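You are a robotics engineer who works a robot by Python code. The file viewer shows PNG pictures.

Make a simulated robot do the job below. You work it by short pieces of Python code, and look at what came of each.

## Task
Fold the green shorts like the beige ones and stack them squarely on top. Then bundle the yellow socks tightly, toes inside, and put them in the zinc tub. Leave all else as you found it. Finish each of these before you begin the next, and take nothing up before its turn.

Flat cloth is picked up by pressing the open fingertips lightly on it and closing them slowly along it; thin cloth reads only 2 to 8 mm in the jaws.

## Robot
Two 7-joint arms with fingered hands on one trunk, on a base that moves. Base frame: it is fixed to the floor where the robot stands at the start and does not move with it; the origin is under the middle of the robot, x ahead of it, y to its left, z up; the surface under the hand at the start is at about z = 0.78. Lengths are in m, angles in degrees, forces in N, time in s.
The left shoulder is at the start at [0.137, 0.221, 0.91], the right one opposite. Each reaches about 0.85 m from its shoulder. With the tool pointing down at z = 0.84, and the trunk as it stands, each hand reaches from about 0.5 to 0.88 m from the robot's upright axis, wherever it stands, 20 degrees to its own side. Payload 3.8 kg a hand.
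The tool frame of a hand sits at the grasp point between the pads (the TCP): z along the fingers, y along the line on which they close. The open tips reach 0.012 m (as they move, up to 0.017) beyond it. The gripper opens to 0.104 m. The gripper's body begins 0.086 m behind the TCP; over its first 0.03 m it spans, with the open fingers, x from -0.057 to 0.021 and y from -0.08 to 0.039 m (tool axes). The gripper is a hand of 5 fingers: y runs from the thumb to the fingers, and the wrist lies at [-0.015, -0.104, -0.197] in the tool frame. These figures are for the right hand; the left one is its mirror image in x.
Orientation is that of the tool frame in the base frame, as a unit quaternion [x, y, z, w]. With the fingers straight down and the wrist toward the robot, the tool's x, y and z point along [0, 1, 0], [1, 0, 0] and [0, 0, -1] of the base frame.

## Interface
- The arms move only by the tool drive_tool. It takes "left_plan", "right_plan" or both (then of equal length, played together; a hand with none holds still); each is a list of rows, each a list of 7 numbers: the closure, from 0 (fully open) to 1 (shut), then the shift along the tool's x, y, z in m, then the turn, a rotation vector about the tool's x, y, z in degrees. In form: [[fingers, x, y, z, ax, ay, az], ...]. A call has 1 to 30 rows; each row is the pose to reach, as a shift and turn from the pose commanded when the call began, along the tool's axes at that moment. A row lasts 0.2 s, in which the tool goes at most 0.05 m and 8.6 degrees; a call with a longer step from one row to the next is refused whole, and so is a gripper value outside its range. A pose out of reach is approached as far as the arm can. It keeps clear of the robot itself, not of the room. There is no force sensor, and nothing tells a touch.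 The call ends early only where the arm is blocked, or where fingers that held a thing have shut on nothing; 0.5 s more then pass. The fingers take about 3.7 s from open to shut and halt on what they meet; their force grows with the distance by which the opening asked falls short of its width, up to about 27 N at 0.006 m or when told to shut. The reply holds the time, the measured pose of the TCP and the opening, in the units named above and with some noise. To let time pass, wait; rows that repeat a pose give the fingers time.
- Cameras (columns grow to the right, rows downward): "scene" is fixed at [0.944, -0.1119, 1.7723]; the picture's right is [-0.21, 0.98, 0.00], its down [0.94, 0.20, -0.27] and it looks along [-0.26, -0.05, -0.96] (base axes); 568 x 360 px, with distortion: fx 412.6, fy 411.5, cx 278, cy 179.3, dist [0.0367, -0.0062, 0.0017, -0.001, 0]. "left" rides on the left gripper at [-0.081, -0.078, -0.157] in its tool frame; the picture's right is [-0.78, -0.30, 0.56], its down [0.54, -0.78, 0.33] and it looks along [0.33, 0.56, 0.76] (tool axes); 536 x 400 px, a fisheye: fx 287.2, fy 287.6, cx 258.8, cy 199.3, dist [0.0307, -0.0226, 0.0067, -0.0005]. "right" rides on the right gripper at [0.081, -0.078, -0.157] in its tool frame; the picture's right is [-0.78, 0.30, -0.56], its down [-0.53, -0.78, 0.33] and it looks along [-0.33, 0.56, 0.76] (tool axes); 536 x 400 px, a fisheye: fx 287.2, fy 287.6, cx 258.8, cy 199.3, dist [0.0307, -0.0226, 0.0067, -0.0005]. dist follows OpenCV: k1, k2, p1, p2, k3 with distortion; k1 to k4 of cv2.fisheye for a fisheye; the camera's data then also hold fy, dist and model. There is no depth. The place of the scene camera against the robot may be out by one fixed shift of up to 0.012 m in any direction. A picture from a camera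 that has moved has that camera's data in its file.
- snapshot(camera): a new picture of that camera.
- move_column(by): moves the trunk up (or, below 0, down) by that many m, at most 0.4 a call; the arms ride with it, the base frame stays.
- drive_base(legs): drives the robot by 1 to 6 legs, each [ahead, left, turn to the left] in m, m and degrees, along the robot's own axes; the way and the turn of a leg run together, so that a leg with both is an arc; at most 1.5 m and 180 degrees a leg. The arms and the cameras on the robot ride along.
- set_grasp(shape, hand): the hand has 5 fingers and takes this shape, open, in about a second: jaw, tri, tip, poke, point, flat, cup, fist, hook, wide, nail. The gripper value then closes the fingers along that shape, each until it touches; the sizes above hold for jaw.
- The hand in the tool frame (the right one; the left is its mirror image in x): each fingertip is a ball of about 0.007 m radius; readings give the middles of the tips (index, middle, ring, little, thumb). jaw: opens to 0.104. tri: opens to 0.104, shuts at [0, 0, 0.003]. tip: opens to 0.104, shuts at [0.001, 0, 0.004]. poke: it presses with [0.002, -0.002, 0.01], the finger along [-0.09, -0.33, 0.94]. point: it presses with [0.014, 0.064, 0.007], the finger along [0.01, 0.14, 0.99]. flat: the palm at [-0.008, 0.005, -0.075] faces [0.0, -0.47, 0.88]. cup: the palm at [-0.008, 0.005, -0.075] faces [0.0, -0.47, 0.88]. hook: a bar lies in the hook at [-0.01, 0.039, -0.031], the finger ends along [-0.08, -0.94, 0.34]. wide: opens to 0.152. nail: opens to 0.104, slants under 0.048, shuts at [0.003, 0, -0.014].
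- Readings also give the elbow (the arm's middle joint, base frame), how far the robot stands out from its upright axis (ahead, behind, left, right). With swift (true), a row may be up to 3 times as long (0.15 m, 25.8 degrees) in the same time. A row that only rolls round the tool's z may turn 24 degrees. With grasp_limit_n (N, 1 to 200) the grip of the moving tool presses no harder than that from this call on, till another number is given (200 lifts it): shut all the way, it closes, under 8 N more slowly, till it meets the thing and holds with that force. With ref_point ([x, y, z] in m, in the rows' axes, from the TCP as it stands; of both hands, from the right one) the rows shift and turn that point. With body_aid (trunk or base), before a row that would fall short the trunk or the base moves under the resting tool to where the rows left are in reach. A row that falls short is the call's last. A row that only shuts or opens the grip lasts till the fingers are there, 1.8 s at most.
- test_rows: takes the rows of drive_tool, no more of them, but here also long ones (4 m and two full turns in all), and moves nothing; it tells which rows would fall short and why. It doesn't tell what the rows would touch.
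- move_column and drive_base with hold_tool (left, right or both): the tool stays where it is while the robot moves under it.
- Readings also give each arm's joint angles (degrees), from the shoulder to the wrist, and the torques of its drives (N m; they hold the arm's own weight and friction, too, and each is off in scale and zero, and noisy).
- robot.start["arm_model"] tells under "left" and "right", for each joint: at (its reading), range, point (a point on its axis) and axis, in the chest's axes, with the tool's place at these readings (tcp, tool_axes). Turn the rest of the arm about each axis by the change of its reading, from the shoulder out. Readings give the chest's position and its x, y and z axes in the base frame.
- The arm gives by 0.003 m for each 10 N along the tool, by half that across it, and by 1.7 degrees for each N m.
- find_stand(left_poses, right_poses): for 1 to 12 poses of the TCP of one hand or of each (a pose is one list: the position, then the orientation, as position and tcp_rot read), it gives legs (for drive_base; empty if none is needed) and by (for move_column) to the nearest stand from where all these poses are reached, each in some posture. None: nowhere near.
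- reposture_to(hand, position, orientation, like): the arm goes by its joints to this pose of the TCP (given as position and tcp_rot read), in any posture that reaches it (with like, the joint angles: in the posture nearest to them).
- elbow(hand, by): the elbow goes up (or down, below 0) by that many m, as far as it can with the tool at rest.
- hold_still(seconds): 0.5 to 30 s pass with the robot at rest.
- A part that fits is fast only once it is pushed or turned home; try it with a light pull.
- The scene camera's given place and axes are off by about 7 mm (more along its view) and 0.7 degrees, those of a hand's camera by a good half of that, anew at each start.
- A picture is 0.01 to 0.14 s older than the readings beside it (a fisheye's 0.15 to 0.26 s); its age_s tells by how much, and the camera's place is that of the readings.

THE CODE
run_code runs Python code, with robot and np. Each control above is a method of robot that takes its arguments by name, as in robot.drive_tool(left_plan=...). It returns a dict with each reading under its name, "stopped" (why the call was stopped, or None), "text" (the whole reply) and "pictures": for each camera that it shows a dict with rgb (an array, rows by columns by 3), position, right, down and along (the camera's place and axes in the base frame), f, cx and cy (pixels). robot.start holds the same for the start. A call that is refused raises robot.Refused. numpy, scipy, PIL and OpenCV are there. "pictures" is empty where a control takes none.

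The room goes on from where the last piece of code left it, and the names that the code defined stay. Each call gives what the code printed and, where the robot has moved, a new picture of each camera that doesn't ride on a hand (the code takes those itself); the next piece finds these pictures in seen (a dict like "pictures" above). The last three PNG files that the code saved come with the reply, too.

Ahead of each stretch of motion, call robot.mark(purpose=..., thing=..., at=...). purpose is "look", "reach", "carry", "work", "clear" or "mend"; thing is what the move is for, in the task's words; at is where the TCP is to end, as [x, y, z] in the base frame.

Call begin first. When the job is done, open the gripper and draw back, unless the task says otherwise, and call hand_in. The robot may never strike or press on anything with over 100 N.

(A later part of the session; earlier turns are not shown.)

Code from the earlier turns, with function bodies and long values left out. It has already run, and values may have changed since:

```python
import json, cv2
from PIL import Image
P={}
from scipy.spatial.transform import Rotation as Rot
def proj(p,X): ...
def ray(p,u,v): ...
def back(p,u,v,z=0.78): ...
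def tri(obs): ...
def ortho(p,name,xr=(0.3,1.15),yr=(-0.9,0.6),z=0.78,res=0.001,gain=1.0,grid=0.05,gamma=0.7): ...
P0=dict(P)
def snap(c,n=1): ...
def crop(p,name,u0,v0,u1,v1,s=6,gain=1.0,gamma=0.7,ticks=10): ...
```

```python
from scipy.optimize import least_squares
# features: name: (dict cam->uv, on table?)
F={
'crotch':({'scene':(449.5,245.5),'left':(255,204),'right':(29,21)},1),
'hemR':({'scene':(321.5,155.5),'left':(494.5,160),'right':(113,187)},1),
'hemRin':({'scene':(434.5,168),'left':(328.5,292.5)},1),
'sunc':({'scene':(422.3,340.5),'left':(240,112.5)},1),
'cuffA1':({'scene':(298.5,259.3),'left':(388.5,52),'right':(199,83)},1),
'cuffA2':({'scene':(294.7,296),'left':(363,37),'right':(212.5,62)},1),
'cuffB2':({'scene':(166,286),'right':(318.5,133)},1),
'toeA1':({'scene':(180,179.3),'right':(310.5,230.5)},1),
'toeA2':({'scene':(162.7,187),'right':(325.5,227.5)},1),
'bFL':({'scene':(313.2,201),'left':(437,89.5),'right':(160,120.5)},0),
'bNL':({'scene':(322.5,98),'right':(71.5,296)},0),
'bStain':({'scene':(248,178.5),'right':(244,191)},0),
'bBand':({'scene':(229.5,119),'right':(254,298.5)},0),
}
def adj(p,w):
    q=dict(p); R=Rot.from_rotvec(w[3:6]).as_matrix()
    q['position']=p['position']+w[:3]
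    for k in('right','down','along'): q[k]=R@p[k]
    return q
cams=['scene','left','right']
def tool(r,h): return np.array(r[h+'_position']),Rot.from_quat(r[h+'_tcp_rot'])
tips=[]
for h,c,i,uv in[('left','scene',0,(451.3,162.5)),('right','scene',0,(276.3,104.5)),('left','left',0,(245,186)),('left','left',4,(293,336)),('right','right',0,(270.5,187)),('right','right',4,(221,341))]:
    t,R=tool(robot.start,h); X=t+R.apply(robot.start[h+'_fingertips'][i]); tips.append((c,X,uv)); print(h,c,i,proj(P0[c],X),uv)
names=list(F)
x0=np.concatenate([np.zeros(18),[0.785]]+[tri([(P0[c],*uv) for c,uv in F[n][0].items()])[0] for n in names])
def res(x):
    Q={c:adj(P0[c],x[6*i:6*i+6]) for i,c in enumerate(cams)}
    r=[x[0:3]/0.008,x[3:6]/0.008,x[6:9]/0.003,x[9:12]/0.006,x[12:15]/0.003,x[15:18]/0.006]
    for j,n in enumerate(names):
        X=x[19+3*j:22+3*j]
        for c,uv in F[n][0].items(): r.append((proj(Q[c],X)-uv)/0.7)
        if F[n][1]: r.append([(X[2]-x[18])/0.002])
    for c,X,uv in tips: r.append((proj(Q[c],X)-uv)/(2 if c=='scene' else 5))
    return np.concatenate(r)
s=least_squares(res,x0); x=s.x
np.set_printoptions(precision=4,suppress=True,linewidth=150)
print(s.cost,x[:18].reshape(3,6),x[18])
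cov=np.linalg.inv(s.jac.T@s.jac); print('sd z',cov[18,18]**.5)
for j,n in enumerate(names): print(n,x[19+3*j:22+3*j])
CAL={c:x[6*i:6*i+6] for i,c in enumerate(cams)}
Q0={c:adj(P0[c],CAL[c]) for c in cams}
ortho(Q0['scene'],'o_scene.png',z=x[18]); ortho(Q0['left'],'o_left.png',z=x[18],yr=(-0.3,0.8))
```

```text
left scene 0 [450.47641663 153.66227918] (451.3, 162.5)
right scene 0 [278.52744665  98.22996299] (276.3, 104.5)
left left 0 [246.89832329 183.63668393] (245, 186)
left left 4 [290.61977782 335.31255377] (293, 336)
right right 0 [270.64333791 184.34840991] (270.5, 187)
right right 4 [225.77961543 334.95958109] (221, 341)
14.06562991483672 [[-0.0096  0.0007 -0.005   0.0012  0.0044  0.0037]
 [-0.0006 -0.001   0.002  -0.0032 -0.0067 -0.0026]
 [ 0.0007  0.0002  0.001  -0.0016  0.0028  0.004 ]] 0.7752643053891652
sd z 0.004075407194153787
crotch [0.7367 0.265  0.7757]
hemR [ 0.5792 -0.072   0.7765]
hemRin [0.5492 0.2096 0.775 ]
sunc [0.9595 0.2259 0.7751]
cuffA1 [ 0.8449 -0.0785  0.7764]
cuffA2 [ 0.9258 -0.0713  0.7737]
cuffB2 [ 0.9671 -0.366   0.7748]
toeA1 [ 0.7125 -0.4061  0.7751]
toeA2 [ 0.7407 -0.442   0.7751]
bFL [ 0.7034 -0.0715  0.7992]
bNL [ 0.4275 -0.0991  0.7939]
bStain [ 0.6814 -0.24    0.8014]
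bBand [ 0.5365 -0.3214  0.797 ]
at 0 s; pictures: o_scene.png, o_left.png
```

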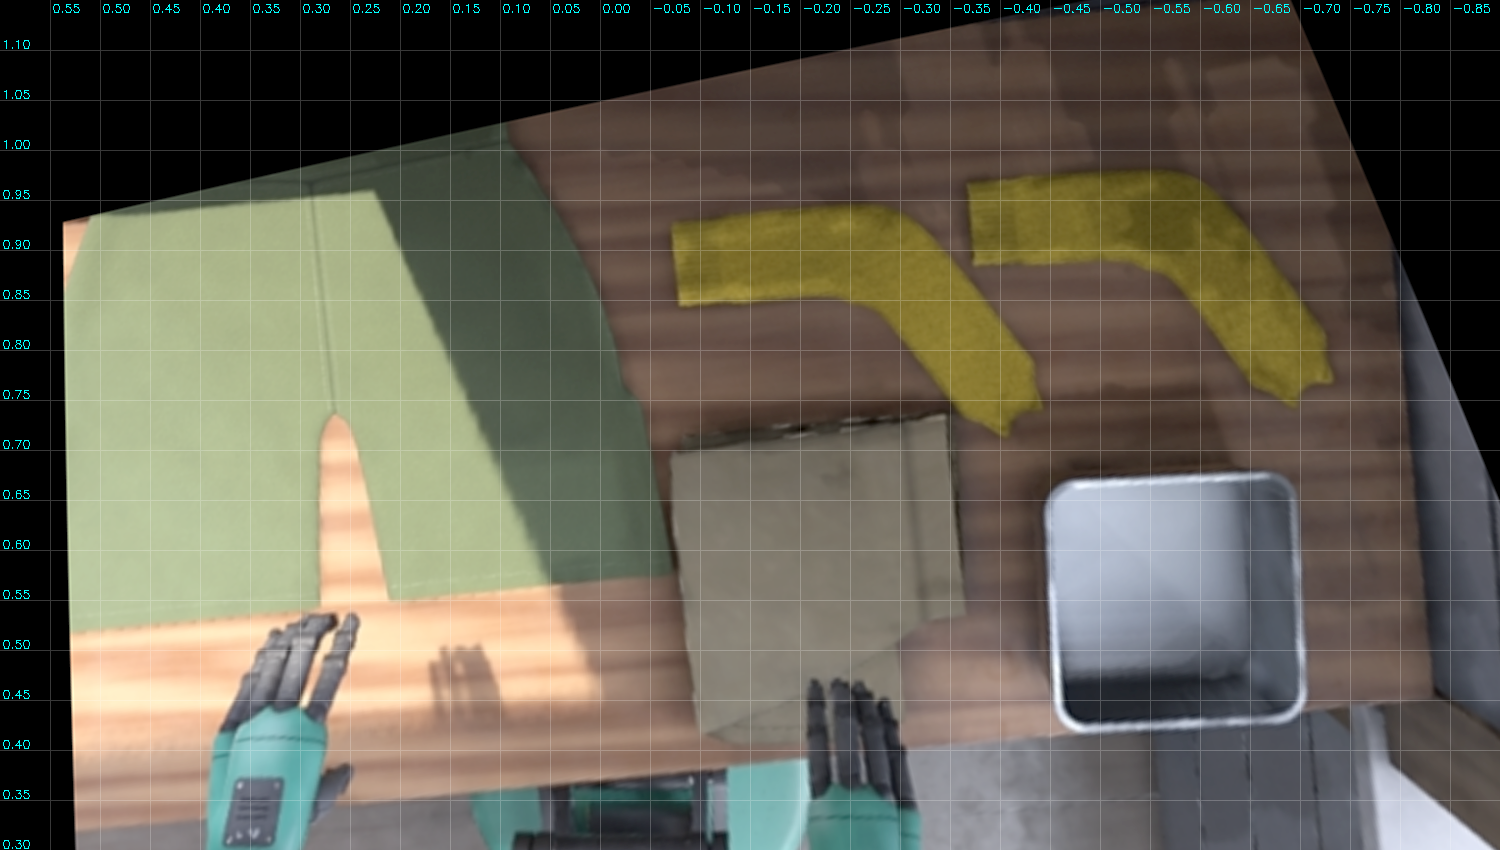

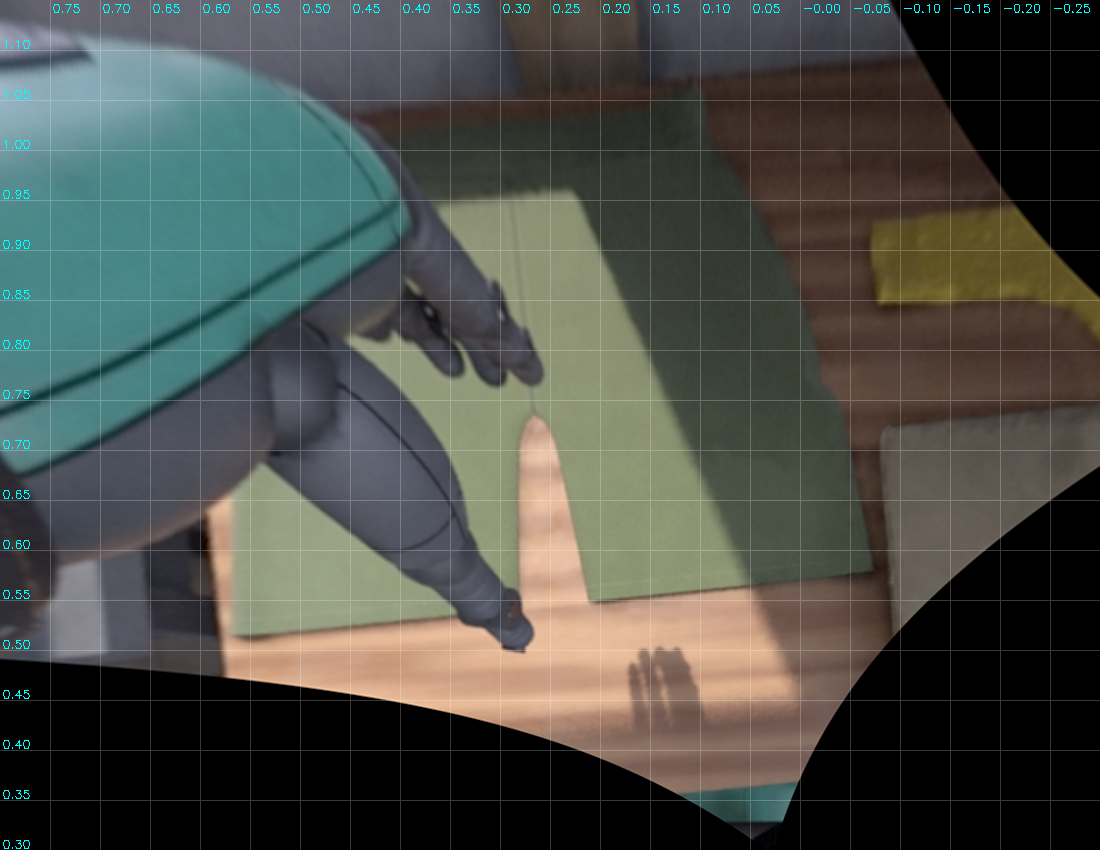

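```python
ZT=0.777
ang=np.radians(5.7); A=np.array([np.cos(ang),np.sin(ang),0]); B=np.array([-np.sin(ang),np.cos(ang),0]); O=np.array([0.7367,0.265,ZT]); Z=np.array([0,0,1.])
def ab(a,b,h=0): return O+a*A+b*B+h*Z
def toab(X): d=np.asarray(X)-O; return np.array([d@A,d@B,d[2]])
R0=Rot.from_matrix(np.array([[0,1,0],[1,0,0],[0,0,-1.]]).T)
def ori(yaw,pitch=0,roll=0):
    # yaw: direction of tool y (thumb->fingers); pitch>0: fingers point more toward tool y; roll about tool y
    return Rot.from_euler('z',yaw,degrees=True)*R0*Rot.from_euler('x',-pitch,degrees=True)*Rot.from_euler('y',roll,degrees=True)
def pose(X,R): return list(map(float,X))+list(map(float,R.as_quat()))
for h in['left','right']:
  for X,yw in[(ab(0.24,0.2,0.012),6),(ab(0.24,0.2,0.012),-84),(ab(0.24,0.2,0.012),96),(ab(0.24,-0.2,0.012),6),(ab(0.24,-0.2,0.012),-84),(ab(0.24,-0.2,0.012),96),(ab(-0.14,0.3,0.012),96),(ab(-0.14,-0.3,0.012),96),(ab(-0.14,-0.3,0.012),-84)]:
    r=robot.find_stand(**{h+'_poses':[pose(X,ori(yw))]})
    print(h,X,yw,r if r is None else r.get('text'))
print(r)
for uv in[(385,33),(385,20),(360,66),(360,85),(290,70),(405,85)]:
    print(uv,[back(Q0['scene'],*uv,z=z)[:2] for z in(0.2,0.4,0.6,0.9,1.1,1.3)])
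crop(P0['scene'],'a.png',230,0,568,130,s=5,gain=1.2)
```

```text
left [0.9556 0.4878 0.789 ] 6 legs: [[0.225, 0.15, 0.0], [0.0, 0.0, -15.0]]
by: 0.1
left [0.9556 0.4878 0.789 ] -84 legs: [[0.225, 0.825, 0.0], [0.0, 0.0, -60.0]]
by: 0.0
left [0.9556 0.4878 0.789 ] 96 legs: [[0.225, 0.075, 0.0], [0.0, 0.0, -30.0]]
by: 0.1
left [0.9954 0.0898 0.789 ] 6 legs: [[0.225, 0.0, 0.0], [0.0, 0.0, -30.0]]
by: 0.1
left [0.9954 0.0898 0.789 ] -84 legs: [[0.225, 0.075, 0.0], [0.0, 0.0, -30.0]]
by: 0.1
left [0.9954 0.0898 0.789 ] 96 legs: [[0.225, -0.075, 0.0], [0.0, 0.0, -60.0]]
by: 0.1
left [0.5676 0.5496 0.789 ] 96 legs: []
by: 0.0
left [ 0.6272 -0.0474  0.789 ] 96 legs: [[0.15, -0.075, 0.0]]
by: 0.0
left [ 0.6272 -0.0474  0.789 ] -84 legs: [[0.075, 0.0, 0.0]]
by: 0.0
right [0.9556 0.4878 0.789 ] 6 legs: [[0.15, 0.225, 0.0], [0.0, 0.0, 90.0]]
by: 0.0
right [0.9556 0.4878 0.789 ] -84 legs: [[0.225, 0.825, 0.0], [0.0, 0.0, 15.0]]
by: 0.0
right [0.9556 0.4878 0.789 ] 96 legs: None
by: None
right [0.9954 0.0898 0.789 ] 6 legs: [[0.225, 0.15, 0.0], [0.0, 0.0, 30.0]]
by: 0.1
right [0.9954 0.0898 0.789 ] -84 legs: [[0.225, 0.0, 0.0], [0.0, 0.0, 60.0]]
by: 0.1
right [0.9954 0.0898 0.789 ] 96 legs: [[0.225, 0.0, 0.0], [0.0, 0.0, 60.0]]
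by: 0.1
right [0.5676 0.5496 0.789 ] 96 legs: [[0.075, 0.3, 0.0], [0.0, 0.0, 15.0]]
by: 0.0
right [ 0.6272 -0.0474  0.789 ] 96 legs: [[0.075, 0.0, 0.0]]
by: 0.0
right [ 0.6272 -0.0474  0.789 ] -84 legs: [[0.075, 0.0, 0.0]]
by: 0.0
{'stopped': None, 'text': 'legs: [[0.075, 0.0, 0.0]]\nby: 0.0', 'legs': [[0.075, 0.0, 0.0]], 'by': 0.0, 'pictures': {}}
(385, 33) [array([-0.2456,  0.1169]), array([-0.095 ,  0.0878]), array([0.0555, 0.0587]), array([0.2814, 0.015 ]), array([ 0.432 , -0.0141]), array([ 0.5826, -0.0432])]
(385, 20) [array([-0.3108,  0.1073]), array([-0.1519,  0.0795]), array([0.007 , 0.0516]), array([0.2453, 0.0098]), array([ 0.4042, -0.0181]), array([ 0.5631, -0.046 ])]
(360, 66) [array([-0.0631,  0.0363]), array([0.0642, 0.0175]), array([ 0.1915, -0.0013]), array([ 0.3824, -0.0296]), array([ 0.5097, -0.0484]), array([ 0.637 , -0.0672])]
(360, 85) [array([0.0259, 0.0506]), array([0.1418, 0.03  ]), array([0.2578, 0.0093]), array([ 0.4317, -0.0216]), array([ 0.5476, -0.0423]), array([ 0.6635, -0.0629])]
(290, 70) [array([ 0.0183, -0.2519]), array([ 0.1352, -0.2339]), array([ 0.2521, -0.2159]), array([ 0.4274, -0.189 ]), array([ 0.5444, -0.1711]), array([ 0.6613, -0.1531])]
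(405, 85) [array([-0.0133,  0.2352]), array([0.1076, 0.191 ]), array([0.2286, 0.1468]), array([0.41  , 0.0805]), array([0.5309, 0.0363]), array([ 0.6518, -0.0079])]
at 0 s; pictures: scene, a.png
```

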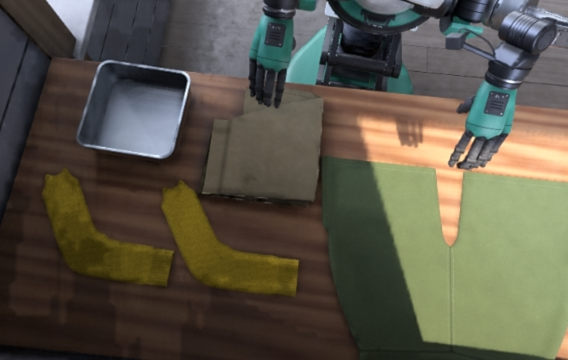

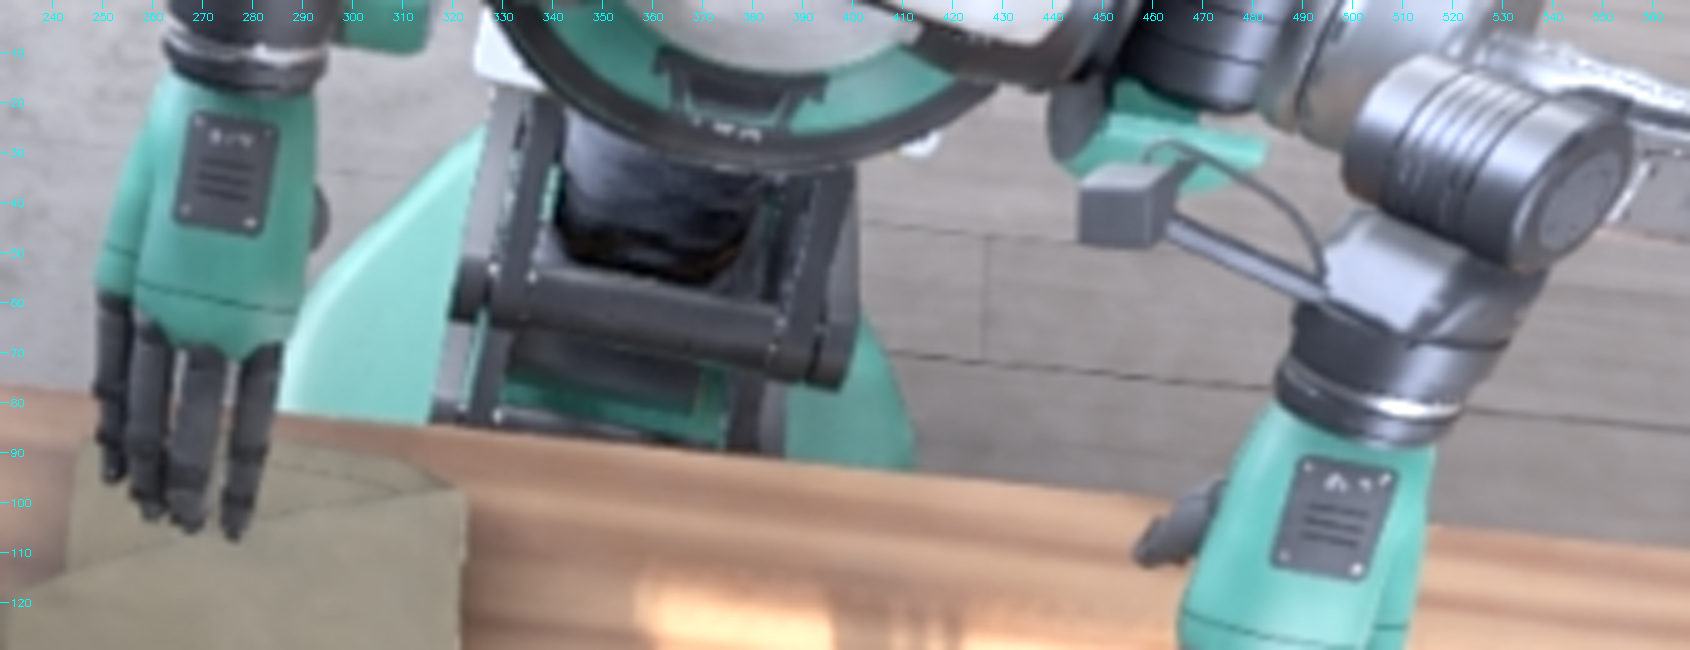

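```python
AM=robot.start['arm_model']
def rodr(a,t):
    K=np.array([[0,-a[2],a[1]],[a[2],0,-a[0]],[-a[1],a[0],0]]); return np.eye(3)+np.sin(t)*K+(1-np.cos(t))*K@K
MM={h:dict(at=np.array(m['at']),pt=np.array(m['point']),ax=np.array(m['axis'])/np.linalg.norm(m['axis'],axis=1)[:,None],tcp=np.array(m['tcp']),R=Rot.from_matrix(np.array(m['tool_axes']).T).as_matrix(),lo=np.array(m['range'])[:,0],hi=np.array(m['range'])[:,1]) for h,m in AM.items()}
def fk(h,q,chest):
    m=MM[h]; R=chest[1].copy(); t=chest[0].copy(); pts=[];axs=[]
    for i in range(7):
        p=R@m['pt'][i]+t; a=R@m['ax'][i]; pts.append(p); axs.append(a)
        Ri=rodr(a,np.radians(q[i]-m['at'][i])); R=Ri@R; t=Ri@(t-p)+p
    return R@m['tcp']+t,R@m['R'],np.array(pts),np.array(axs)
def chest_of(r): return np.array(r['chest position']),Rot.from_matrix(np.array(r['chest axes']).T).as_matrix()
def ik(h,X,R,chest,q0,it=80,margin=3,wnull=0.0):
    m=MM[h]; q=np.array(q0,float); Rm=R.as_matrix() if isinstance(R,Rot) else R
    lo=m['lo']+margin; hi=m['hi']-margin
    for k in range(it):
        p,Rc,pts,axs=fk(h,q,chest)
        e=np.concatenate([X-p,0.2*Rot.from_matrix(Rm@Rc.T).as_rotvec()])
        if np.linalg.norm(e)<2e-4: break
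        J=np.concatenate([np.cross(axs,p-pts).T,0.2*axs.T])
        free=np.ones(7)
        for _ in range(3):
            Jf=J*free; dq=Jf.T@np.linalg.solve(Jf@Jf.T+4e-4*np.eye(6),e)
            blk=((q<=lo+1e-6)&(dq<0))|((q>=hi-1e-6)&(dq>0))
            if not blk.any(): break
            free[blk]=0
        dq=np.degrees(dq); dq*=min(1,15/max(1e-9,np.abs(dq).max()))
        q=np.clip(q+dq,lo,hi)
    return q,np.linalg.norm(e),pts
ch=chest_of(robot.start)
for h in MM:
    p,R,pts,axs=fk(h,robot.start[h+'_joint angles'],ch); print(h,p,pts,np.linalg.norm(pts[3]-pts[1]),np.linalg.norm(pts[5]-pts[3]))
def rowto(r,h,X,R,g=0):
    t,Rc=tool(r,h); return [g]+list(map(float,Rc.inv().apply(np.asarray(X)-t)))+list(map(float,(Rc.inv()*R).as_rotvec(degrees=True)))
for x in(0.84,0.87,0.89,0.91,0.93,0.96):
    print(x,robot.test_rows(left_plan=[rowto(robot.start,'left',[x,0.22,0.789],ori(0))])['text'], ik('left',np.array([x,0.22,0.789]),ori(0),ch,robot.start['left_joint angles'])[:2])
```

```text
left [0.547  0.1782 0.9851] [[0.1372 0.1521 0.9098]
 [0.1372 0.2211 0.9098]
 [0.1801 0.2921 0.9381]
 [0.2972 0.4405 1.0212]
 [0.3566 0.3729 1.0827]
 [0.4424 0.1927 1.1823]
 [0.4755 0.1929 1.1383]] 0.2935131515309509 0.3293168711402115
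right [ 0.5044 -0.1967  0.9992] [[ 0.1372 -0.1521  0.9098]
 [ 0.1372 -0.2211  0.9098]
 [ 0.1736 -0.2965  0.9359]
 [ 0.2743 -0.4575  1.017 ]
 [ 0.3268 -0.3909  1.0855]
 [ 0.4008 -0.2123  1.1968]
 [ 0.4337 -0.2122  1.1528]] 0.2935260932578681 0.32932125652620714
0.84 every row is in reach
left fingertips at the last pose, as now bent (base frame): [[0.897, 0.214, 0.786], [0.898, 0.231, 0.785], [0.899, 0.248, 0.789], [0.896, 0.263, 0.808], [0.78, 0.22, 0.787]] (array([124.1685,  22.4236, -89.7078,  39.877 ,  80.0204, -61.8338,  19.897 ]), np.float64(0.00015026993300985928))
0.87 left hand would fall short: row 1 (row 1: the arm is stretched; short by 0.012 m and 0.0 degrees; no clear posture reaches the last pose from here; it does with the base 0.1 m ahead and 0.0 to the left; it does with the tool turned by [21.0, -21.0, 0.0] degrees about the base axes; with body_aid the robot looks for a place from which the rows are in reach)
left fingertips at the last pose, as now bent (base frame): [[0.927, 0.214, 0.786], [0.928, 0.231, 0.785], [0.929, 0.248, 0.789], [0.926, 0.263, 0.808], [0.81, 0.22, 0.787]] (array([123.3567,   7.0202, -86.1775,  10.9434,  83.7189, -58.7129,   4.7015]), np.float64(0.007138581677717356))
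0.89 left hand would fall short: row 1 (row 1: the arm is stretched; short by 0.037 m and 0.0 degrees; no clear posture reaches the last pose from here; it does with the base 0.1 m ahead and 0.0 to the left; it does with the tool turned by [0.0, -30.0, 0.0] degrees about the base axes; with body_aid the robot looks for a place from which the rows are in reach)
left fingertips at the last pose, as now bent (base frame): [[0.947, 0.214, 0.786], [0.948, 0.231, 0.785], [0.949, 0.248, 0.789], [0.946, 0.263, 0.808], [0.83, 0.22, 0.787]] (array([123.1736,  11.7917, -91.7619,  20.    ,  86.079 , -55.7482,  10.1289]), np.float64(0.02353355544089569))
0.91 left hand would fall short: row 1 (row 1: the arm is stretched; short by 0.062 m and 0.0 degrees; no clear posture reaches the last pose from here; it does with the base 0.1 m ahead and 0.0 to the left; with body_aid the robot looks for a place from which the rows are in reach)
left fingertips at the last pose, as now bent (base frame): [[0.967, 0.214, 0.786], [0.968, 0.231, 0.785], [0.969, 0.248, 0.789], [0.966, 0.263, 0.808], [0.85, 0.22, 0.787]] (array([122.8315,  12.543 , -93.8811,  21.5396,  86.8681, -52.4248,  11.7204]), np.float64(0.03828495939809379))
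0.93 left hand would fall short: row 1 (row 1: the arm is stretched; short by 0.085 m and 0.0 degrees; no clear posture reaches the last pose from here; it does with the base 0.2 m ahead and 0.0 to the left; with body_aid the robot looks for a place from which the rows are in reach)
left fingertips at the last pose, as now bent (base frame): [[0.987, 0.214, 0.786], [0.988, 0.231, 0.785], [0.989, 0.248, 0.789], [0.986, 0.263, 0.808], [0.87, 0.22, 0.787]] (array([121.874 ,  12.0281, -93.691 ,  20.6406,  86.3361, -50.1694,  11.8341]), np.float64(0.05446671365144315))
0.96 left hand would fall short: row 1 (row 1: the arm is stretched; short by 0.12 m and 0.0 degrees; no clear posture reaches the last pose from here; it does with the base 0.2 m ahead and 0.0 to the left; with body_aid the robot looks for a place from which the rows are in reach)
left fingertips at the last pose, as now bent (base frame): [[1.017, 0.214, 0.786], [1.018, 0.231, 0.785], [1.019, 0.248, 0.789], [1.016, 0.263, 0.808], [0.9, 0.22, 0.787]] (array([120.6041,  11.6402, -94.363 ,  20.    ,  86.1187, -46.5524,  12.5437]), np.float64(0.0794364880447433))
at 0 s; pictures: scene
```

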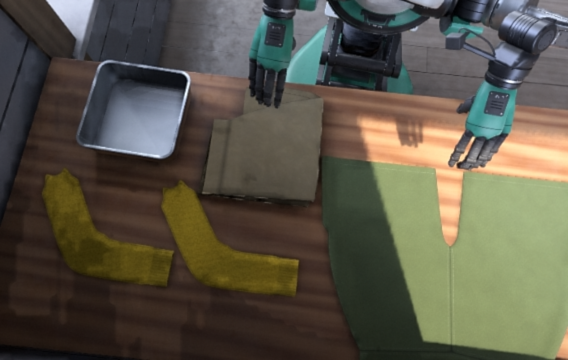

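```python
def Rz(d): return Rot.from_euler('z',d,degrees=True).as_matrix()
def chest_at(u,b,head,cx=0.102,cz=1.05,bow=27):
    # base at table coordinate u (along A from origin), b (shorts frame); head relative to table
    p=u*A+(b+O@B)*B; p[2]=0
    Rh=Rz(head+5.7); return p+Rh@np.array([cx,0,cz]),Rh@Rot.from_euler('y',bow,degrees=True).as_matrix()
def segd(p1,q1,p2,q2):
    s=np.linspace(0,1,12)[:,None]; a=p1+(q1-p1)*s; b=p2+(q2-p2)*s
    return np.min(np.linalg.norm(a[:,None]-b[None],axis=2))
def caps(h,q,chest):
    p,R,pts,_=fk(h,q,chest); cam=p+R@np.array([0.081 if h=='right' else -0.081,-0.078,-0.157])
    return [(pts[1],pts[3],0.06),(pts[3],pts[5],0.05),(pts[5],p+R@np.array([0,0,-0.06]),0.05),(cam,cam,0.025),(p+R@np.array([0,0,-0.06]),p,0.04)]
def armgap(ql,qr,chest):
    return min(segd(a[0],a[1],b[0],b[1])-a[2]-b[2] for a in caps('left',ql,chest) for b in caps('right',qr,chest))
qs={h:np.array(robot.start[h+'_joint angles']) for h in MM}
def trial(chest,L,Rr):
    ql,el,pl=ik('left',*L,chest,qs['left']); qr,er,pr=ik('right',*Rr,chest,qs['right'])
    return ql,el,qr,er,armgap(ql,qr,chest)
print('O u,b',O@A,O@B)
for u in(0.03,0.08,0.13):
  for head in(15,25,35):
    out=[]
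    for b in(-0.1,0,0.1,0.2):
        ql,el,qr,er,g=trial(chest_at(u,b,head),(ab(-0.15,0.30,0.012),ori(5.7)),(ab(0.25,0.185,0.012),ori(5.7)))
        out.append(f'b{b}: eL{el*1e3:.0f} j6 {ql[5]:.0f} eR{er*1e3:.0f} j4 {qr[3]:.0f} gap{g:.2f}')
    print('start',u,head,out)
    out=[]
    for b in(-0.6,-0.5,-0.4,-0.3):
        ql,el,qr,er,g=trial(chest_at(u,b,head),(ab(-0.15,-0.30,0.04),ori(5.7,0,45)),(ab(0.25,-0.185,0.04),ori(5.7,0,45)))
        out.append(f'b{b}: eL{el*1e3:.0f} j6 {ql[5]:.0f} eR{er*1e3:.0f} j4 {qr[3]:.0f} gap{g:.2f}')
    print('  end',u,head,out)
print(ori(0,0,45).apply([0,0,1]),ori(0,20,0).apply([0,0,1]))
```

```text
O u,b 0.7593771720724998 0.19052086640358612
start 0.03 15 ['b-0.1: eL0 j6 -50 eR170 j4 5 gap0.16', 'b0: eL0 j6 -56 eR126 j4 5 gap0.14', 'b0.1: eL0 j6 -63 eR92 j4 5 gap0.10', 'b0.2: eL0 j6 -68 eR68 j4 6 gap0.05']
  end 0.03 15 ['b-0.6: eL0 j6 -91 eR202 j4 5 gap-0.01', 'b-0.5: eL0 j6 -95 eR153 j4 5 gap-0.06', 'b-0.4: eL0 j6 -97 eR110 j4 5 gap-0.09', 'b-0.3: eL9 j6 -111 eR79 j4 20 gap-0.10']
start 0.03 25 ['b-0.1: eL0 j6 -50 eR132 j4 5 gap0.17', 'b0: eL0 j6 -55 eR90 j4 5 gap0.13', 'b0.1: eL0 j6 -60 eR58 j4 7 gap0.09', 'b0.2: eL0 j6 -64 eR39 j4 5 gap0.03']
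  end 0.03 25 ['b-0.6: eL0 j6 -85 eR167 j4 5 gap-0.02', 'b-0.5: eL0 j6 -90 eR112 j4 5 gap-0.06', 'b-0.4: eL0 j6 -99 eR71 j4 20 gap-0.06', 'b-0.3: eL62 j6 -106 eR45 j4 20 gap-0.04']
start 0.03 35 ['b-0.1: eL0 j6 -49 eR97 j4 6 gap0.16', 'b0: eL0 j6 -53 eR57 j4 8 gap0.12', 'b0.1: eL0 j6 -57 eR31 j4 22 gap0.10', 'b0.2: eL0 j6 -60 eR14 j4 16 gap0.04']
  end 0.03 35 ['b-0.6: eL0 j6 -79 eR125 j4 5 gap-0.03', 'b-0.5: eL0 j6 -84 eR73 j4 20 gap-0.02', 'b-0.4: eL48 j6 -101 eR38 j4 20 gap-0.02', 'b-0.3: eL114 j6 -99 eR27 j4 18 gap-0.00']
start 0.08 15 ['b-0.1: eL0 j6 -51 eR131 j4 5 gap0.18', 'b0: eL0 j6 -58 eR86 j4 6 gap0.15', 'b0.1: eL0 j6 -66 eR50 j4 7 gap0.10', 'b0.2: eL0 j6 -72 eR26 j4 5 gap0.05']
  end 0.08 15 ['b-0.6: eL0 j6 -96 eR159 j4 5 gap0.02', 'b-0.5: eL0 j6 -101 eR102 j4 19 gap0.02', 'b-0.4: eL0 j6 -102 eR63 j4 20 gap-0.04', 'b-0.3: eL4 j6 -112 eR32 j4 20 gap-0.08']
start 0.08 25 ['b-0.1: eL0 j6 -51 eR93 j4 5 gap0.18', 'b0: eL0 j6 -57 eR50 j4 7 gap0.14', 'b0.1: eL0 j6 -63 eR18 j4 5 gap0.07', 'b0.2: eL0 j6 -67 eR0 j4 24 gap0.08']
  end 0.08 25 ['b-0.6: eL0 j6 -91 eR122 j4 5 gap0.00', 'b-0.5: eL0 j6 -95 eR65 j4 20 gap0.00', 'b-0.4: eL0 j6 -96 eR27 j4 19 gap-0.05', 'b-0.3: eL46 j6 -112 eR0 j4 16 gap-0.05']
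start 0.08 35 ['b-0.1: eL0 j6 -50 eR58 j4 8 gap0.17', 'b0: eL0 j6 -55 eR21 j4 20 gap0.15', 'b0.1: eL0 j6 -59 eR0 j4 32 gap0.13', 'b0.2: eL0 j6 -63 eR0 j4 47 gap0.10']
  end 0.08 35 ['b-0.6: eL0 j6 -85 eR82 j4 18 gap0.03', 'b-0.5: eL0 j6 -89 eR28 j4 20 gap-0.01', 'b-0.4: eL25 j6 -106 eR0 j4 29 gap-0.02', 'b-0.3: eL97 j6 -107 eR0 j4 45 gap0.02']
start 0.13 15 ['b-0.1: eL0 j6 -51 eR94 j4 6 gap0.20', 'b0: eL0 j6 -60 eR48 j4 7 gap0.16', 'b0.1: eL0 j6 -69 eR10 j4 11 gap0.12', 'b0.2: eL0 j6 -76 eR0 j4 38 gap0.13']
  end 0.13 15 ['b-0.6: eL0 j6 -101 eR120 j4 16 gap0.07', 'b-0.5: eL0 j6 -106 eR64 j4 19 gap0.03', 'b-0.4: eL0 j6 -107 eR14 j4 11 gap-0.04', 'b-0.3: eL6 j6 -112 eR0 j4 36 gap-0.05']
start 0.13 25 ['b-0.1: eL0 j6 -52 eR58 j4 7 gap0.19', 'b0: eL0 j6 -59 eR13 j4 6 gap0.14', 'b0.1: eL0 j6 -66 eR0 j4 44 gap0.18', 'b0.2: eL0 j6 -71 eR0 j4 59 gap0.13']
  end 0.13 25 ['b-0.6: eL0 j6 -96 eR82 j4 17 gap0.06', 'b-0.5: eL0 j6 -100 eR17 j4 14 gap0.01', 'b-0.4: eL0 j6 -101 eR0 j4 42 gap0.00', 'b-0.3: eL41 j6 -112 eR0 j4 57 gap-0.00']
start 0.13 35 ['b-0.1: eL0 j6 -51 eR25 j4 20 gap0.20', 'b0: eL0 j6 -57 eR0 j4 40 gap0.21', 'b0.1: eL0 j6 -63 eR0 j4 61 gap0.17', 'b0.2: eL0 j6 -67 eR0 j4 70 gap0.11']
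  end 0.13 35 ['b-0.6: eL0 j6 -90 eR35 j4 20 gap0.06', 'b-0.5: eL0 j6 -94 eR0 j4 39 gap0.04', 'b-0.4: eL14 j6 -112 eR0 j4 60 gap0.01', 'b-0.3: eL84 j6 -112 eR0 j4 68 gap0.02']
[ 0.      0.7071 -0.7071] [ 0.342   0.     -0.9397]
at 0 s; pictures: none, as the robot has not moved
```

```python
LOG=[]
def keep(r):
    global S
    S=r; LOG.append({k:v for k,v in r.items() if k not in('pictures','text')})
    if r.get('stopped'): print('STOPPED',r['stopped'])
    return r
def brief(r=None):
    r=r or S
    for h in('left','right'):
        print(h,r[h+'_position'],'ab',toab(r[h+'_position']),'w',r[h+'_grip_width'],'q',r[h+'_joint angles'],'elb',r[h+'_elbow'])
    print('base',r['robot x, y, heading'],'chest',r['chest position'],r['chest axes'][0],'t',r['clock'],r.get('stands out'))
def legto(x,y,head):
    bx,by,bh=S['robot x, y, heading']; d=Rz(-bh)@np.array([x-bx,y-by,0]); return [float(d[0]),float(d[1]),float(head-bh)]
keep(robot.start)
robot.mark(purpose='look',thing='room under the table before the green shorts',at=[0.24,0.56,0.984])
r=keep(robot.drive_base(legs=[[-0.09,0.12,35]]))
print(r['text'])
pl=snap('left',4); pr=snap('right',4)
crop(pl,'a.png',0,0,536,400,s=2,gain=1.5,ticks=50); crop(pr,'b.png',0,0,536,400,s=2,gain=1.5,ticks=50)
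```

```text
clock: 2.4
left_position: [0.2317, 0.5433, 0.9842]
left_tcp_rot: [0.464, 0.886, 0.0, 0.0]
left_grip_width: 0.1038
left_shape: jaw
left_fingertips: [[-0.0059, 0.0578, 0.0036], [0.0112, 0.0592, 0.004], [0.0272, 0.0606, -0.0001], [0.043, 0.0575, -0.019], [0.001, -0.0583, 0.0023]]
left_joint angles: [150.4, 54.1, -80.2, 108.8, 90.2, -97.3, 54.7]
left_joint torques: [11.34, -2.19, 6.38, -1.96, -0.53, 0.56, 0.04]
left_elbow: [-0.123, 0.618, 1.0209]
right_position: [0.4092, 0.2108, 0.9989]
right_tcp_rot: [0.466, 0.885, -0.002, -0.003]
right_grip_width: 0.1038
right_shape: jaw
right_fingertips: [[0.0059, 0.0579, 0.0034], [-0.011, 0.0587, 0.0039], [-0.0286, 0.0598, 0.0], [-0.0432, 0.0567, -0.0194], [0.0003, -0.0581, 0.0018]]
right_joint angles: [152.8, 59.3, -76.7, 113.7, 94.7, -101.5, 55.0]
right_joint torques: [9.34, -2.87, 5.63, -2.88, -0.76, 0.44, 0.02]
right_elbow: [0.3679, -0.135, 1.017]
trunk travel left (down, up): [-0.03, 0.427]
robot x, y, heading: [-0.1215, 0.0832, 34.5]
stands out: [0.63, 0.39, 0.51, 0.53]
chest position: [-0.034, 0.1445, 0.9276]
chest axes: [[0.734, 0.5053, -0.4539], [-0.5673, 0.8235, -0.0005], [0.3735, 0.2579, 0.8911]]
at 2 s; pictures: scene, a.png, b.png
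```

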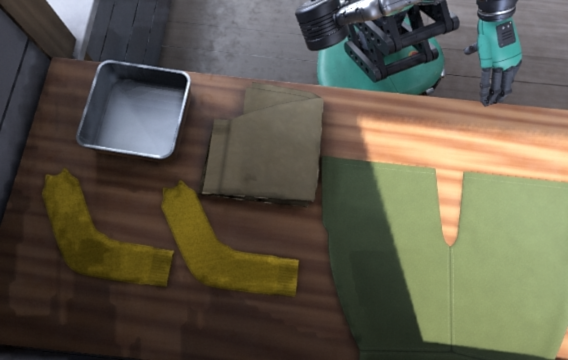

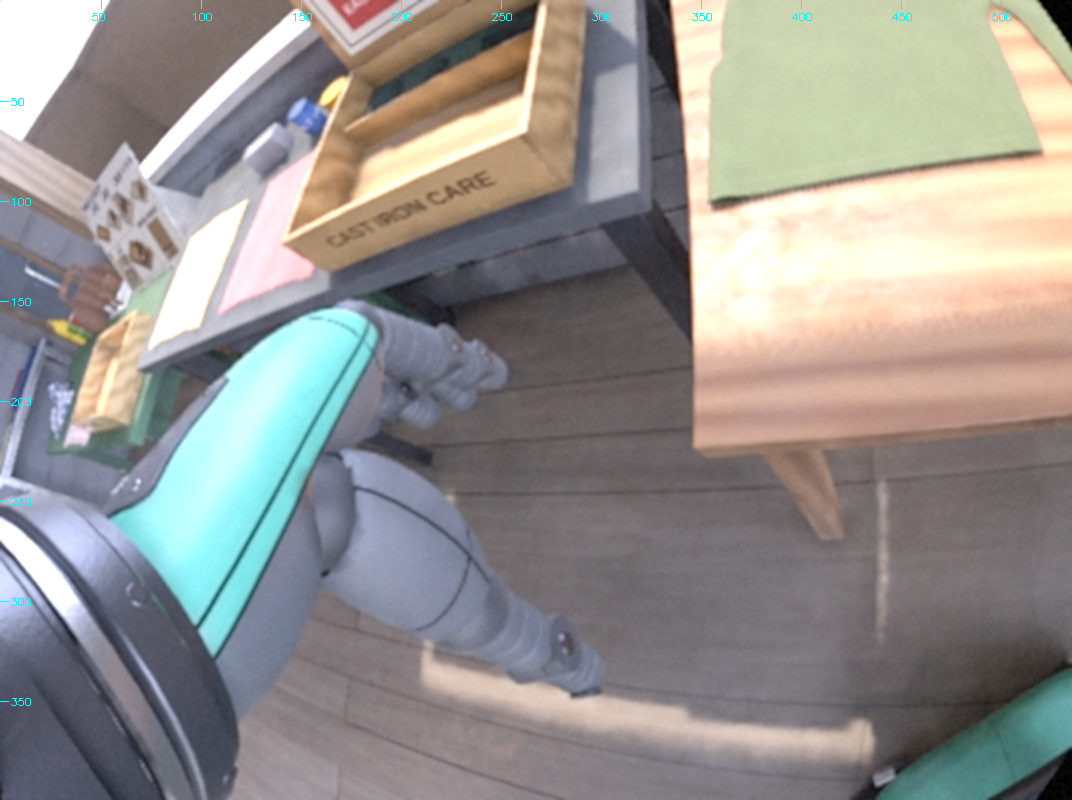

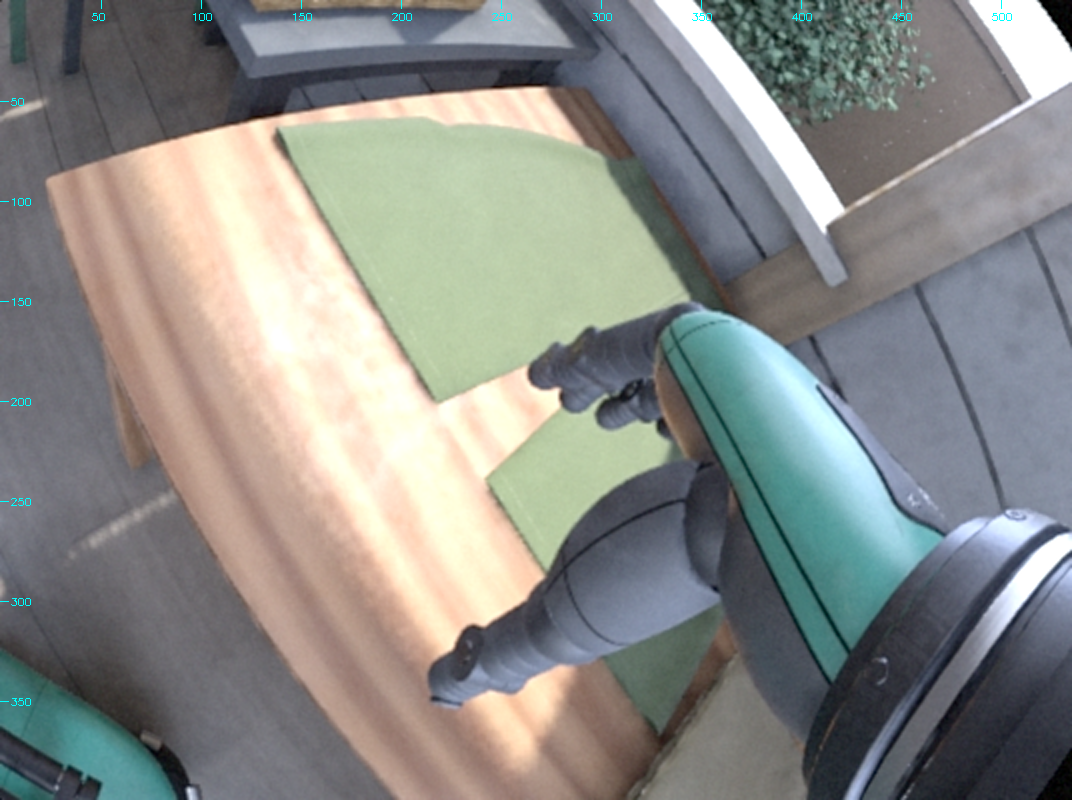

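```python
# hand-camera corrections expressed in camera axes
def camR(p): return np.array([p['right'],p['down'],p['along']]).T
HC={c:(camR(P0[c]).T@CAL[c][:3],camR(P0[c]).T@CAL[c][3:]) for c in('left','right')}
def cal(p,c):
    if c=='scene': return adj(p,CAL['scene'])
    R=camR(p); return adj(p,np.concatenate([R@HC[c][0],R@HC[c][1]]))
pl1,pr1=pl,pr
ql,qr=cal(pl,'left'),cal(pr,'right')
print('leg',back(ql,411,270,0),back(ql,421,269,0),back(qr,68,233,0))
for n,o in dict(corner=[(ql,347,223),(qr,23.5,89)],hemL=[(ql,354.5,101),(qr,138,64),(Q0['left'],167,378.5)],hemLin=[(ql,519,75),(qr,218.5,200),(Q0['scene'],463.3,171)]).items():
    X,e=tri(o); print(n,X,toab(X),e)
def orthoab(p,name,ar=(-0.45,0.4),br=(-0.75,0.45),z=None,res=0.001,gain=1.0,gamma=0.7,grid=0.05,marks=()):
    z=ZT if z is None else z
    a=np.arange(ar[1],ar[0],-res); b=np.arange(br[1],br[0],-res)
    X=O+a[:,None,None]*A+b[None,:,None]*B; X[...,2]=z
    uv=proj(p,X).astype(np.float32)
    im=cv2.remap(p.get('rgbf',p['rgb'].astype(np.float32)),uv[...,0],uv[...,1],cv2.INTER_CUBIC)
    im=np.clip(255*(np.clip(im,0,None)/255.*gain)**gamma,0,255).astype(np.uint8); raw=im.copy()
    ov=im.copy()
    ga=np.arange(np.ceil(ar[0]/grid-1e-6)*grid,ar[1],grid); gb=np.arange(np.ceil(br[0]/grid-1e-6)*grid,br[1],grid)
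    for x in ga: r=int(round((ar[1]-x)/res)); cv2.line(ov,(0,r),(im.shape[1],r),(255,255,255),1)
    for y in gb: c=int(round((br[1]-y)/res)); cv2.line(ov,(c,0),(c,im.shape[0]),(255,255,255),1)
    im=cv2.addWeighted(ov,0.2,im,0.8,0)
    for x in ga: r=int(round((ar[1]-x)/res)); cv2.putText(im,f'{x:.2f}',(2,r-2),0,0.4,(0,255,255),1)
    for y in gb: c=int(round((br[1]-y)/res)); cv2.putText(im,f'{y:.2f}',(c+2,12),0,0.4,(0,255,255),1)
    for m in marks: cv2.circle(im,(int(round((br[1]-m[1])/res)),int(round((ar[1]-m[0])/res))),4,(255,0,0),1)
    if name: Image.fromarray(im).save(name)
    return im
orthoab(qr,'a.png',br=(-0.4,0.5)); orthoab(Q0['scene'],'b.png',br=(-1.15,0.35),z=0.799)
crop(pr,'c.png',120,30,400,200,s=5,gain=1.2)
```

```text
leg [0.3438 0.5385 0.    ] [0.3502 0.4998 0.    ] [0.357  0.4959 0.    ]
corner [0.314  0.561  0.7706] [-0.3912  0.3366 -0.0064] [0.00048727964406206737, 0.0004872796440621845]
hemL [0.5158 0.5616 0.7789] [-0.1903  0.3171  0.0019] [0.0013786575000959238, 0.0017898690652844045, 0.0019364243139314864]
hemLin [0.5444 0.2819 0.7758] [-0.1897  0.0359 -0.0012] [0.002781199041896588, 0.0020017070734489758, 0.002131810081456898]
at 2 s; pictures: a.png, b.png, c.png
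```

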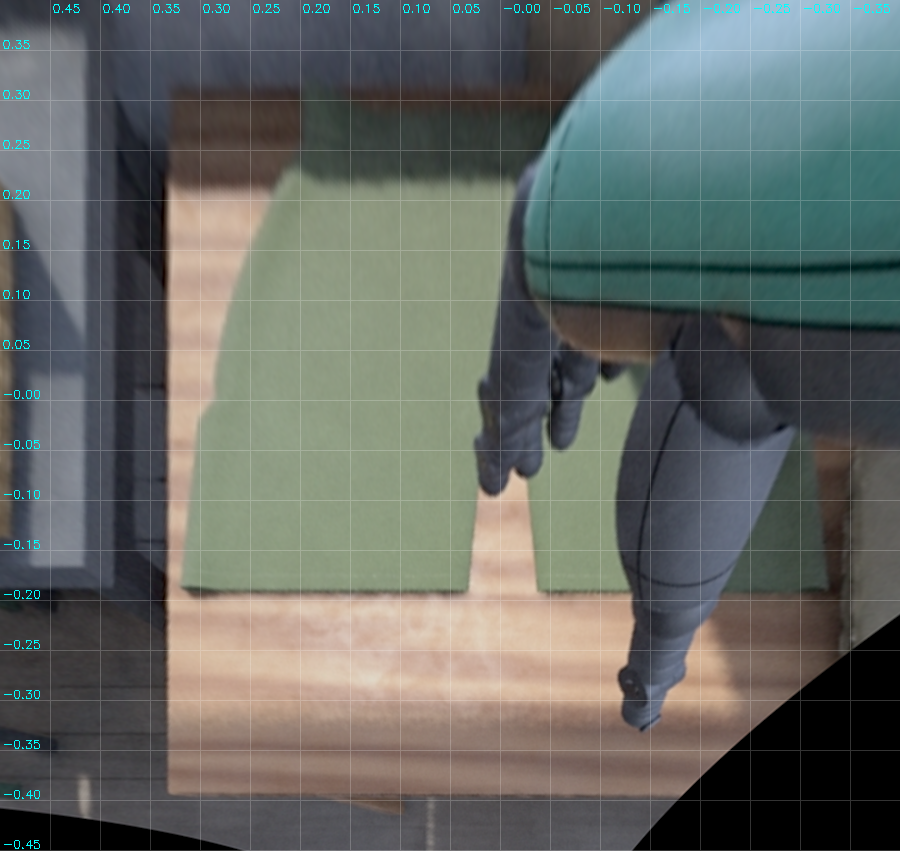

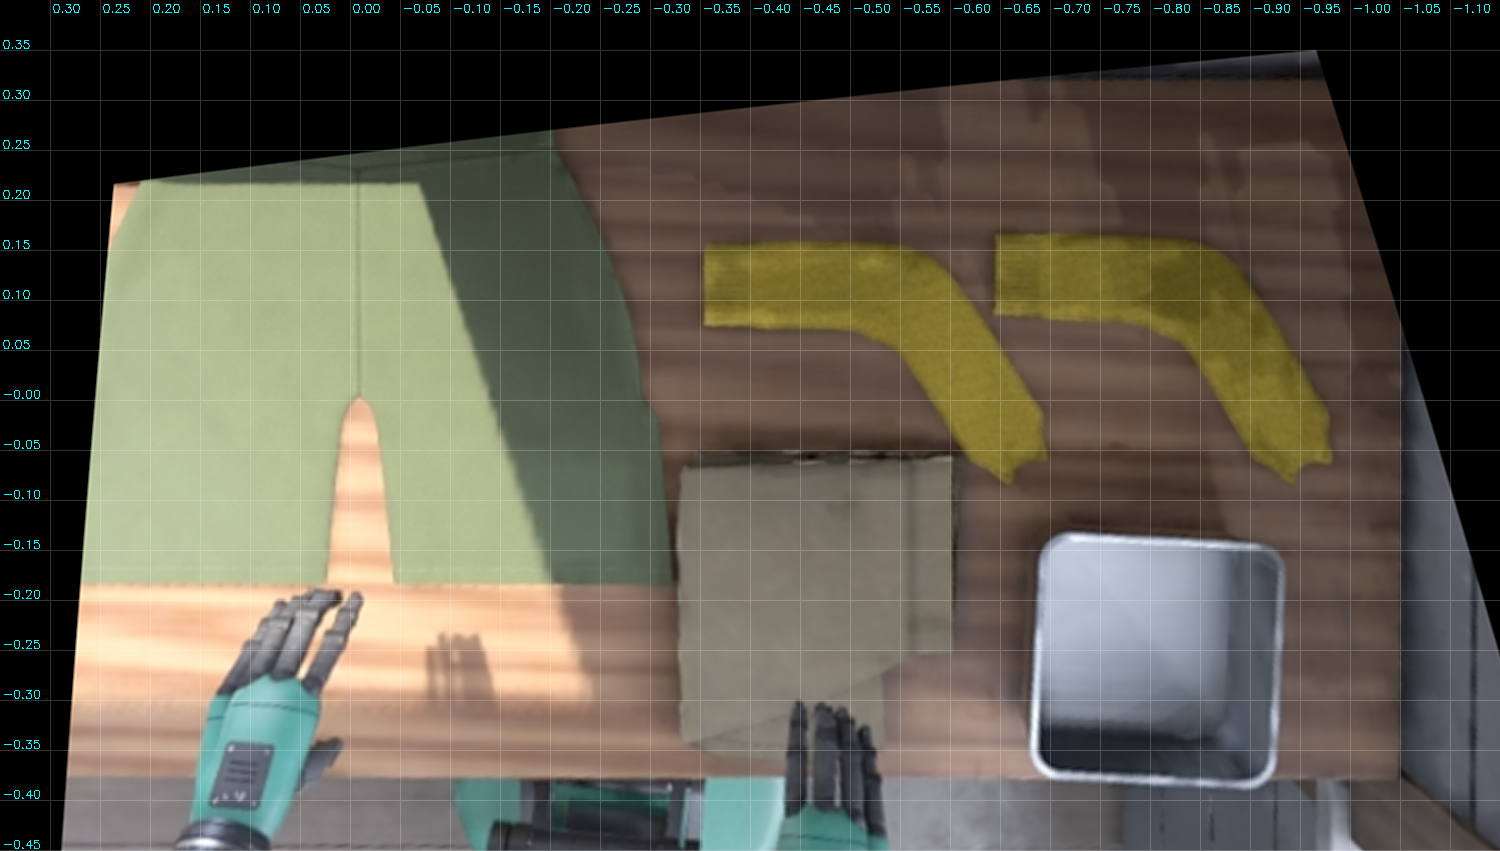

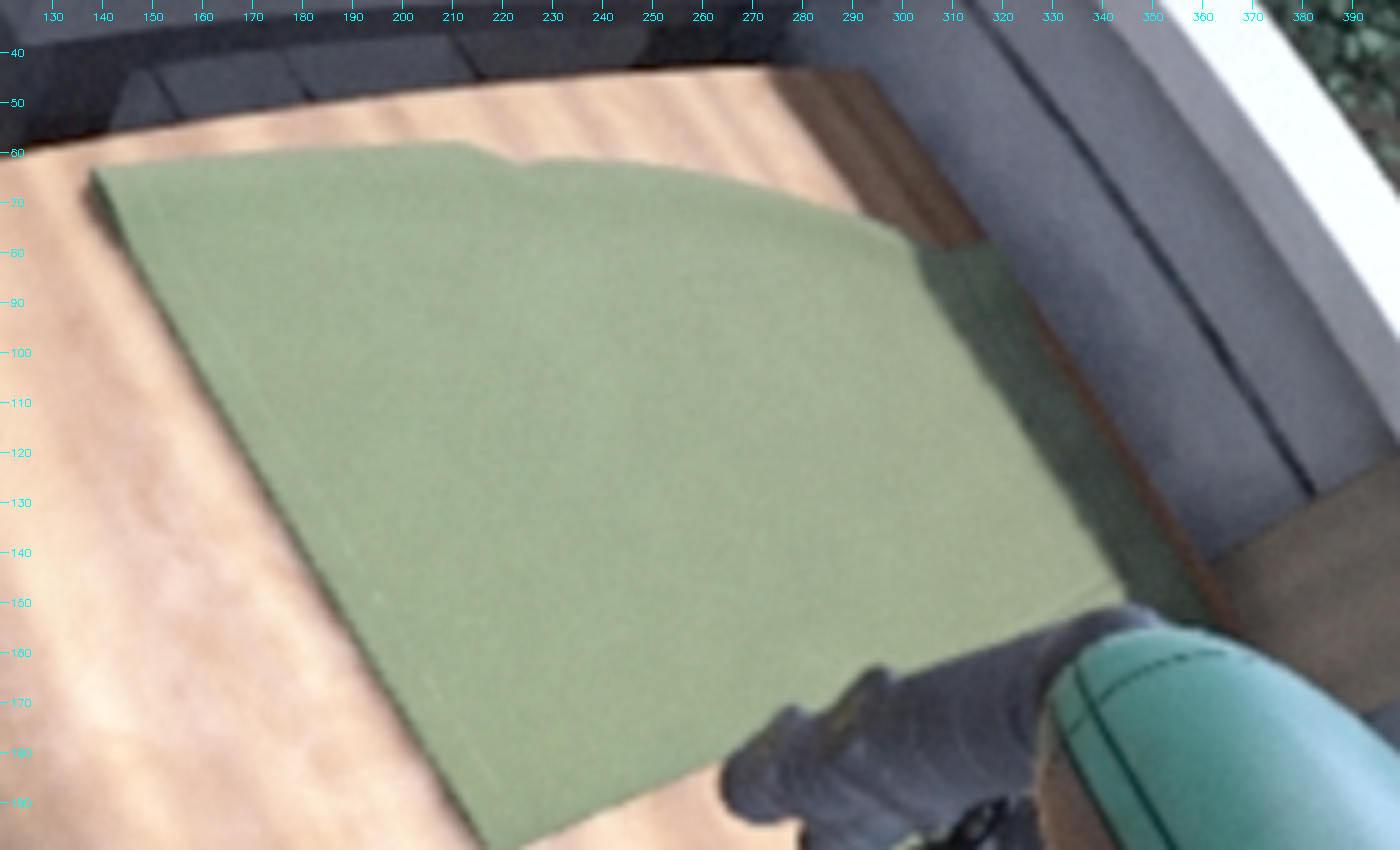

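```python
for n,o in dict(sill1=[(Q0['left'],188,37),(qr,423,138)],sill2=[(Q0['left'],195,45),(qr,415,143)],sill3=[(Q0['left'],163,58),(qr,414,113)],
   postjoint=[(Q0['left'],231,46.5),(qr,404,167)],postjoint2=[(Q0['left'],192,84),(qr,382.5,128.5)],wL=[(qr,317.5,77.5),(qr,317.5,77.5)]).items():
    if n=='wL': print(n,toab(back(qr,317.5,77.5,0.782))); continue
    X,e=tri(o); print(n,X,toab(X),e)
robot.mark(purpose='reach',thing='green shorts',at=[0.23,0.54,1.10])
r=keep(robot.move_column(by=0.12)); brief()
print(r['chest axes'],r['trunk travel left (down, up)'])
```

```text
sill1 [1.0513 0.2019 0.9465] [ 0.3068 -0.0941  0.1695] [0.0007214332646573007, 0.0007214332646574675]
sill2 [1.0353 0.2011 0.9269] [ 0.2908 -0.0932  0.1499] [0.0008560358284349294, 0.0008560358284350711]
sill3 [1.0396 0.267  0.9578] [ 0.3016 -0.0281  0.1808] [0.003352733688443081, 0.0033527336884427417]
postjoint [1.07   0.1545 0.8542] [ 0.3207 -0.143   0.0772] [0.000366006061493033, 0.0003660060614932227]
postjoint2 [1.0519 0.2745 0.8572] [ 0.3146 -0.0218  0.0802] [0.0006215200875501459, 0.0006215200875500345]
wL [0.3017 0.1966 0.005 ]
left [0.2337, 0.5442, 1.102] ab [-0.4728  0.3278  0.325 ] w 0.1038 q [105.2, 42.7, -49.3, 102.1, 66.9, -108.4, 46.8] elb [-0.0909, 0.5931, 1.085]
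right [0.4114, 0.2114, 1.1167] ab [-0.329  -0.021   0.3397] w 0.1038 q [106.7, 48.2, -46.7, 108.8, 73.1, -111.6, 48.8] elb [0.3609, -0.1, 1.0912]
base [-0.1214, 0.0832, 34.4] chest [-0.0825, 0.1103, 1.0707] [0.7985, 0.5497, -0.2454] t 4.5 [0.63, 0.39, 0.48, 0.5]
[[0.7985, 0.5497, -0.2454], [-0.5671, 0.8237, 0.0001], [0.2022, 0.1391, 0.9694]] [-0.15, 0.307]
at 5 s; pictures: scene
```

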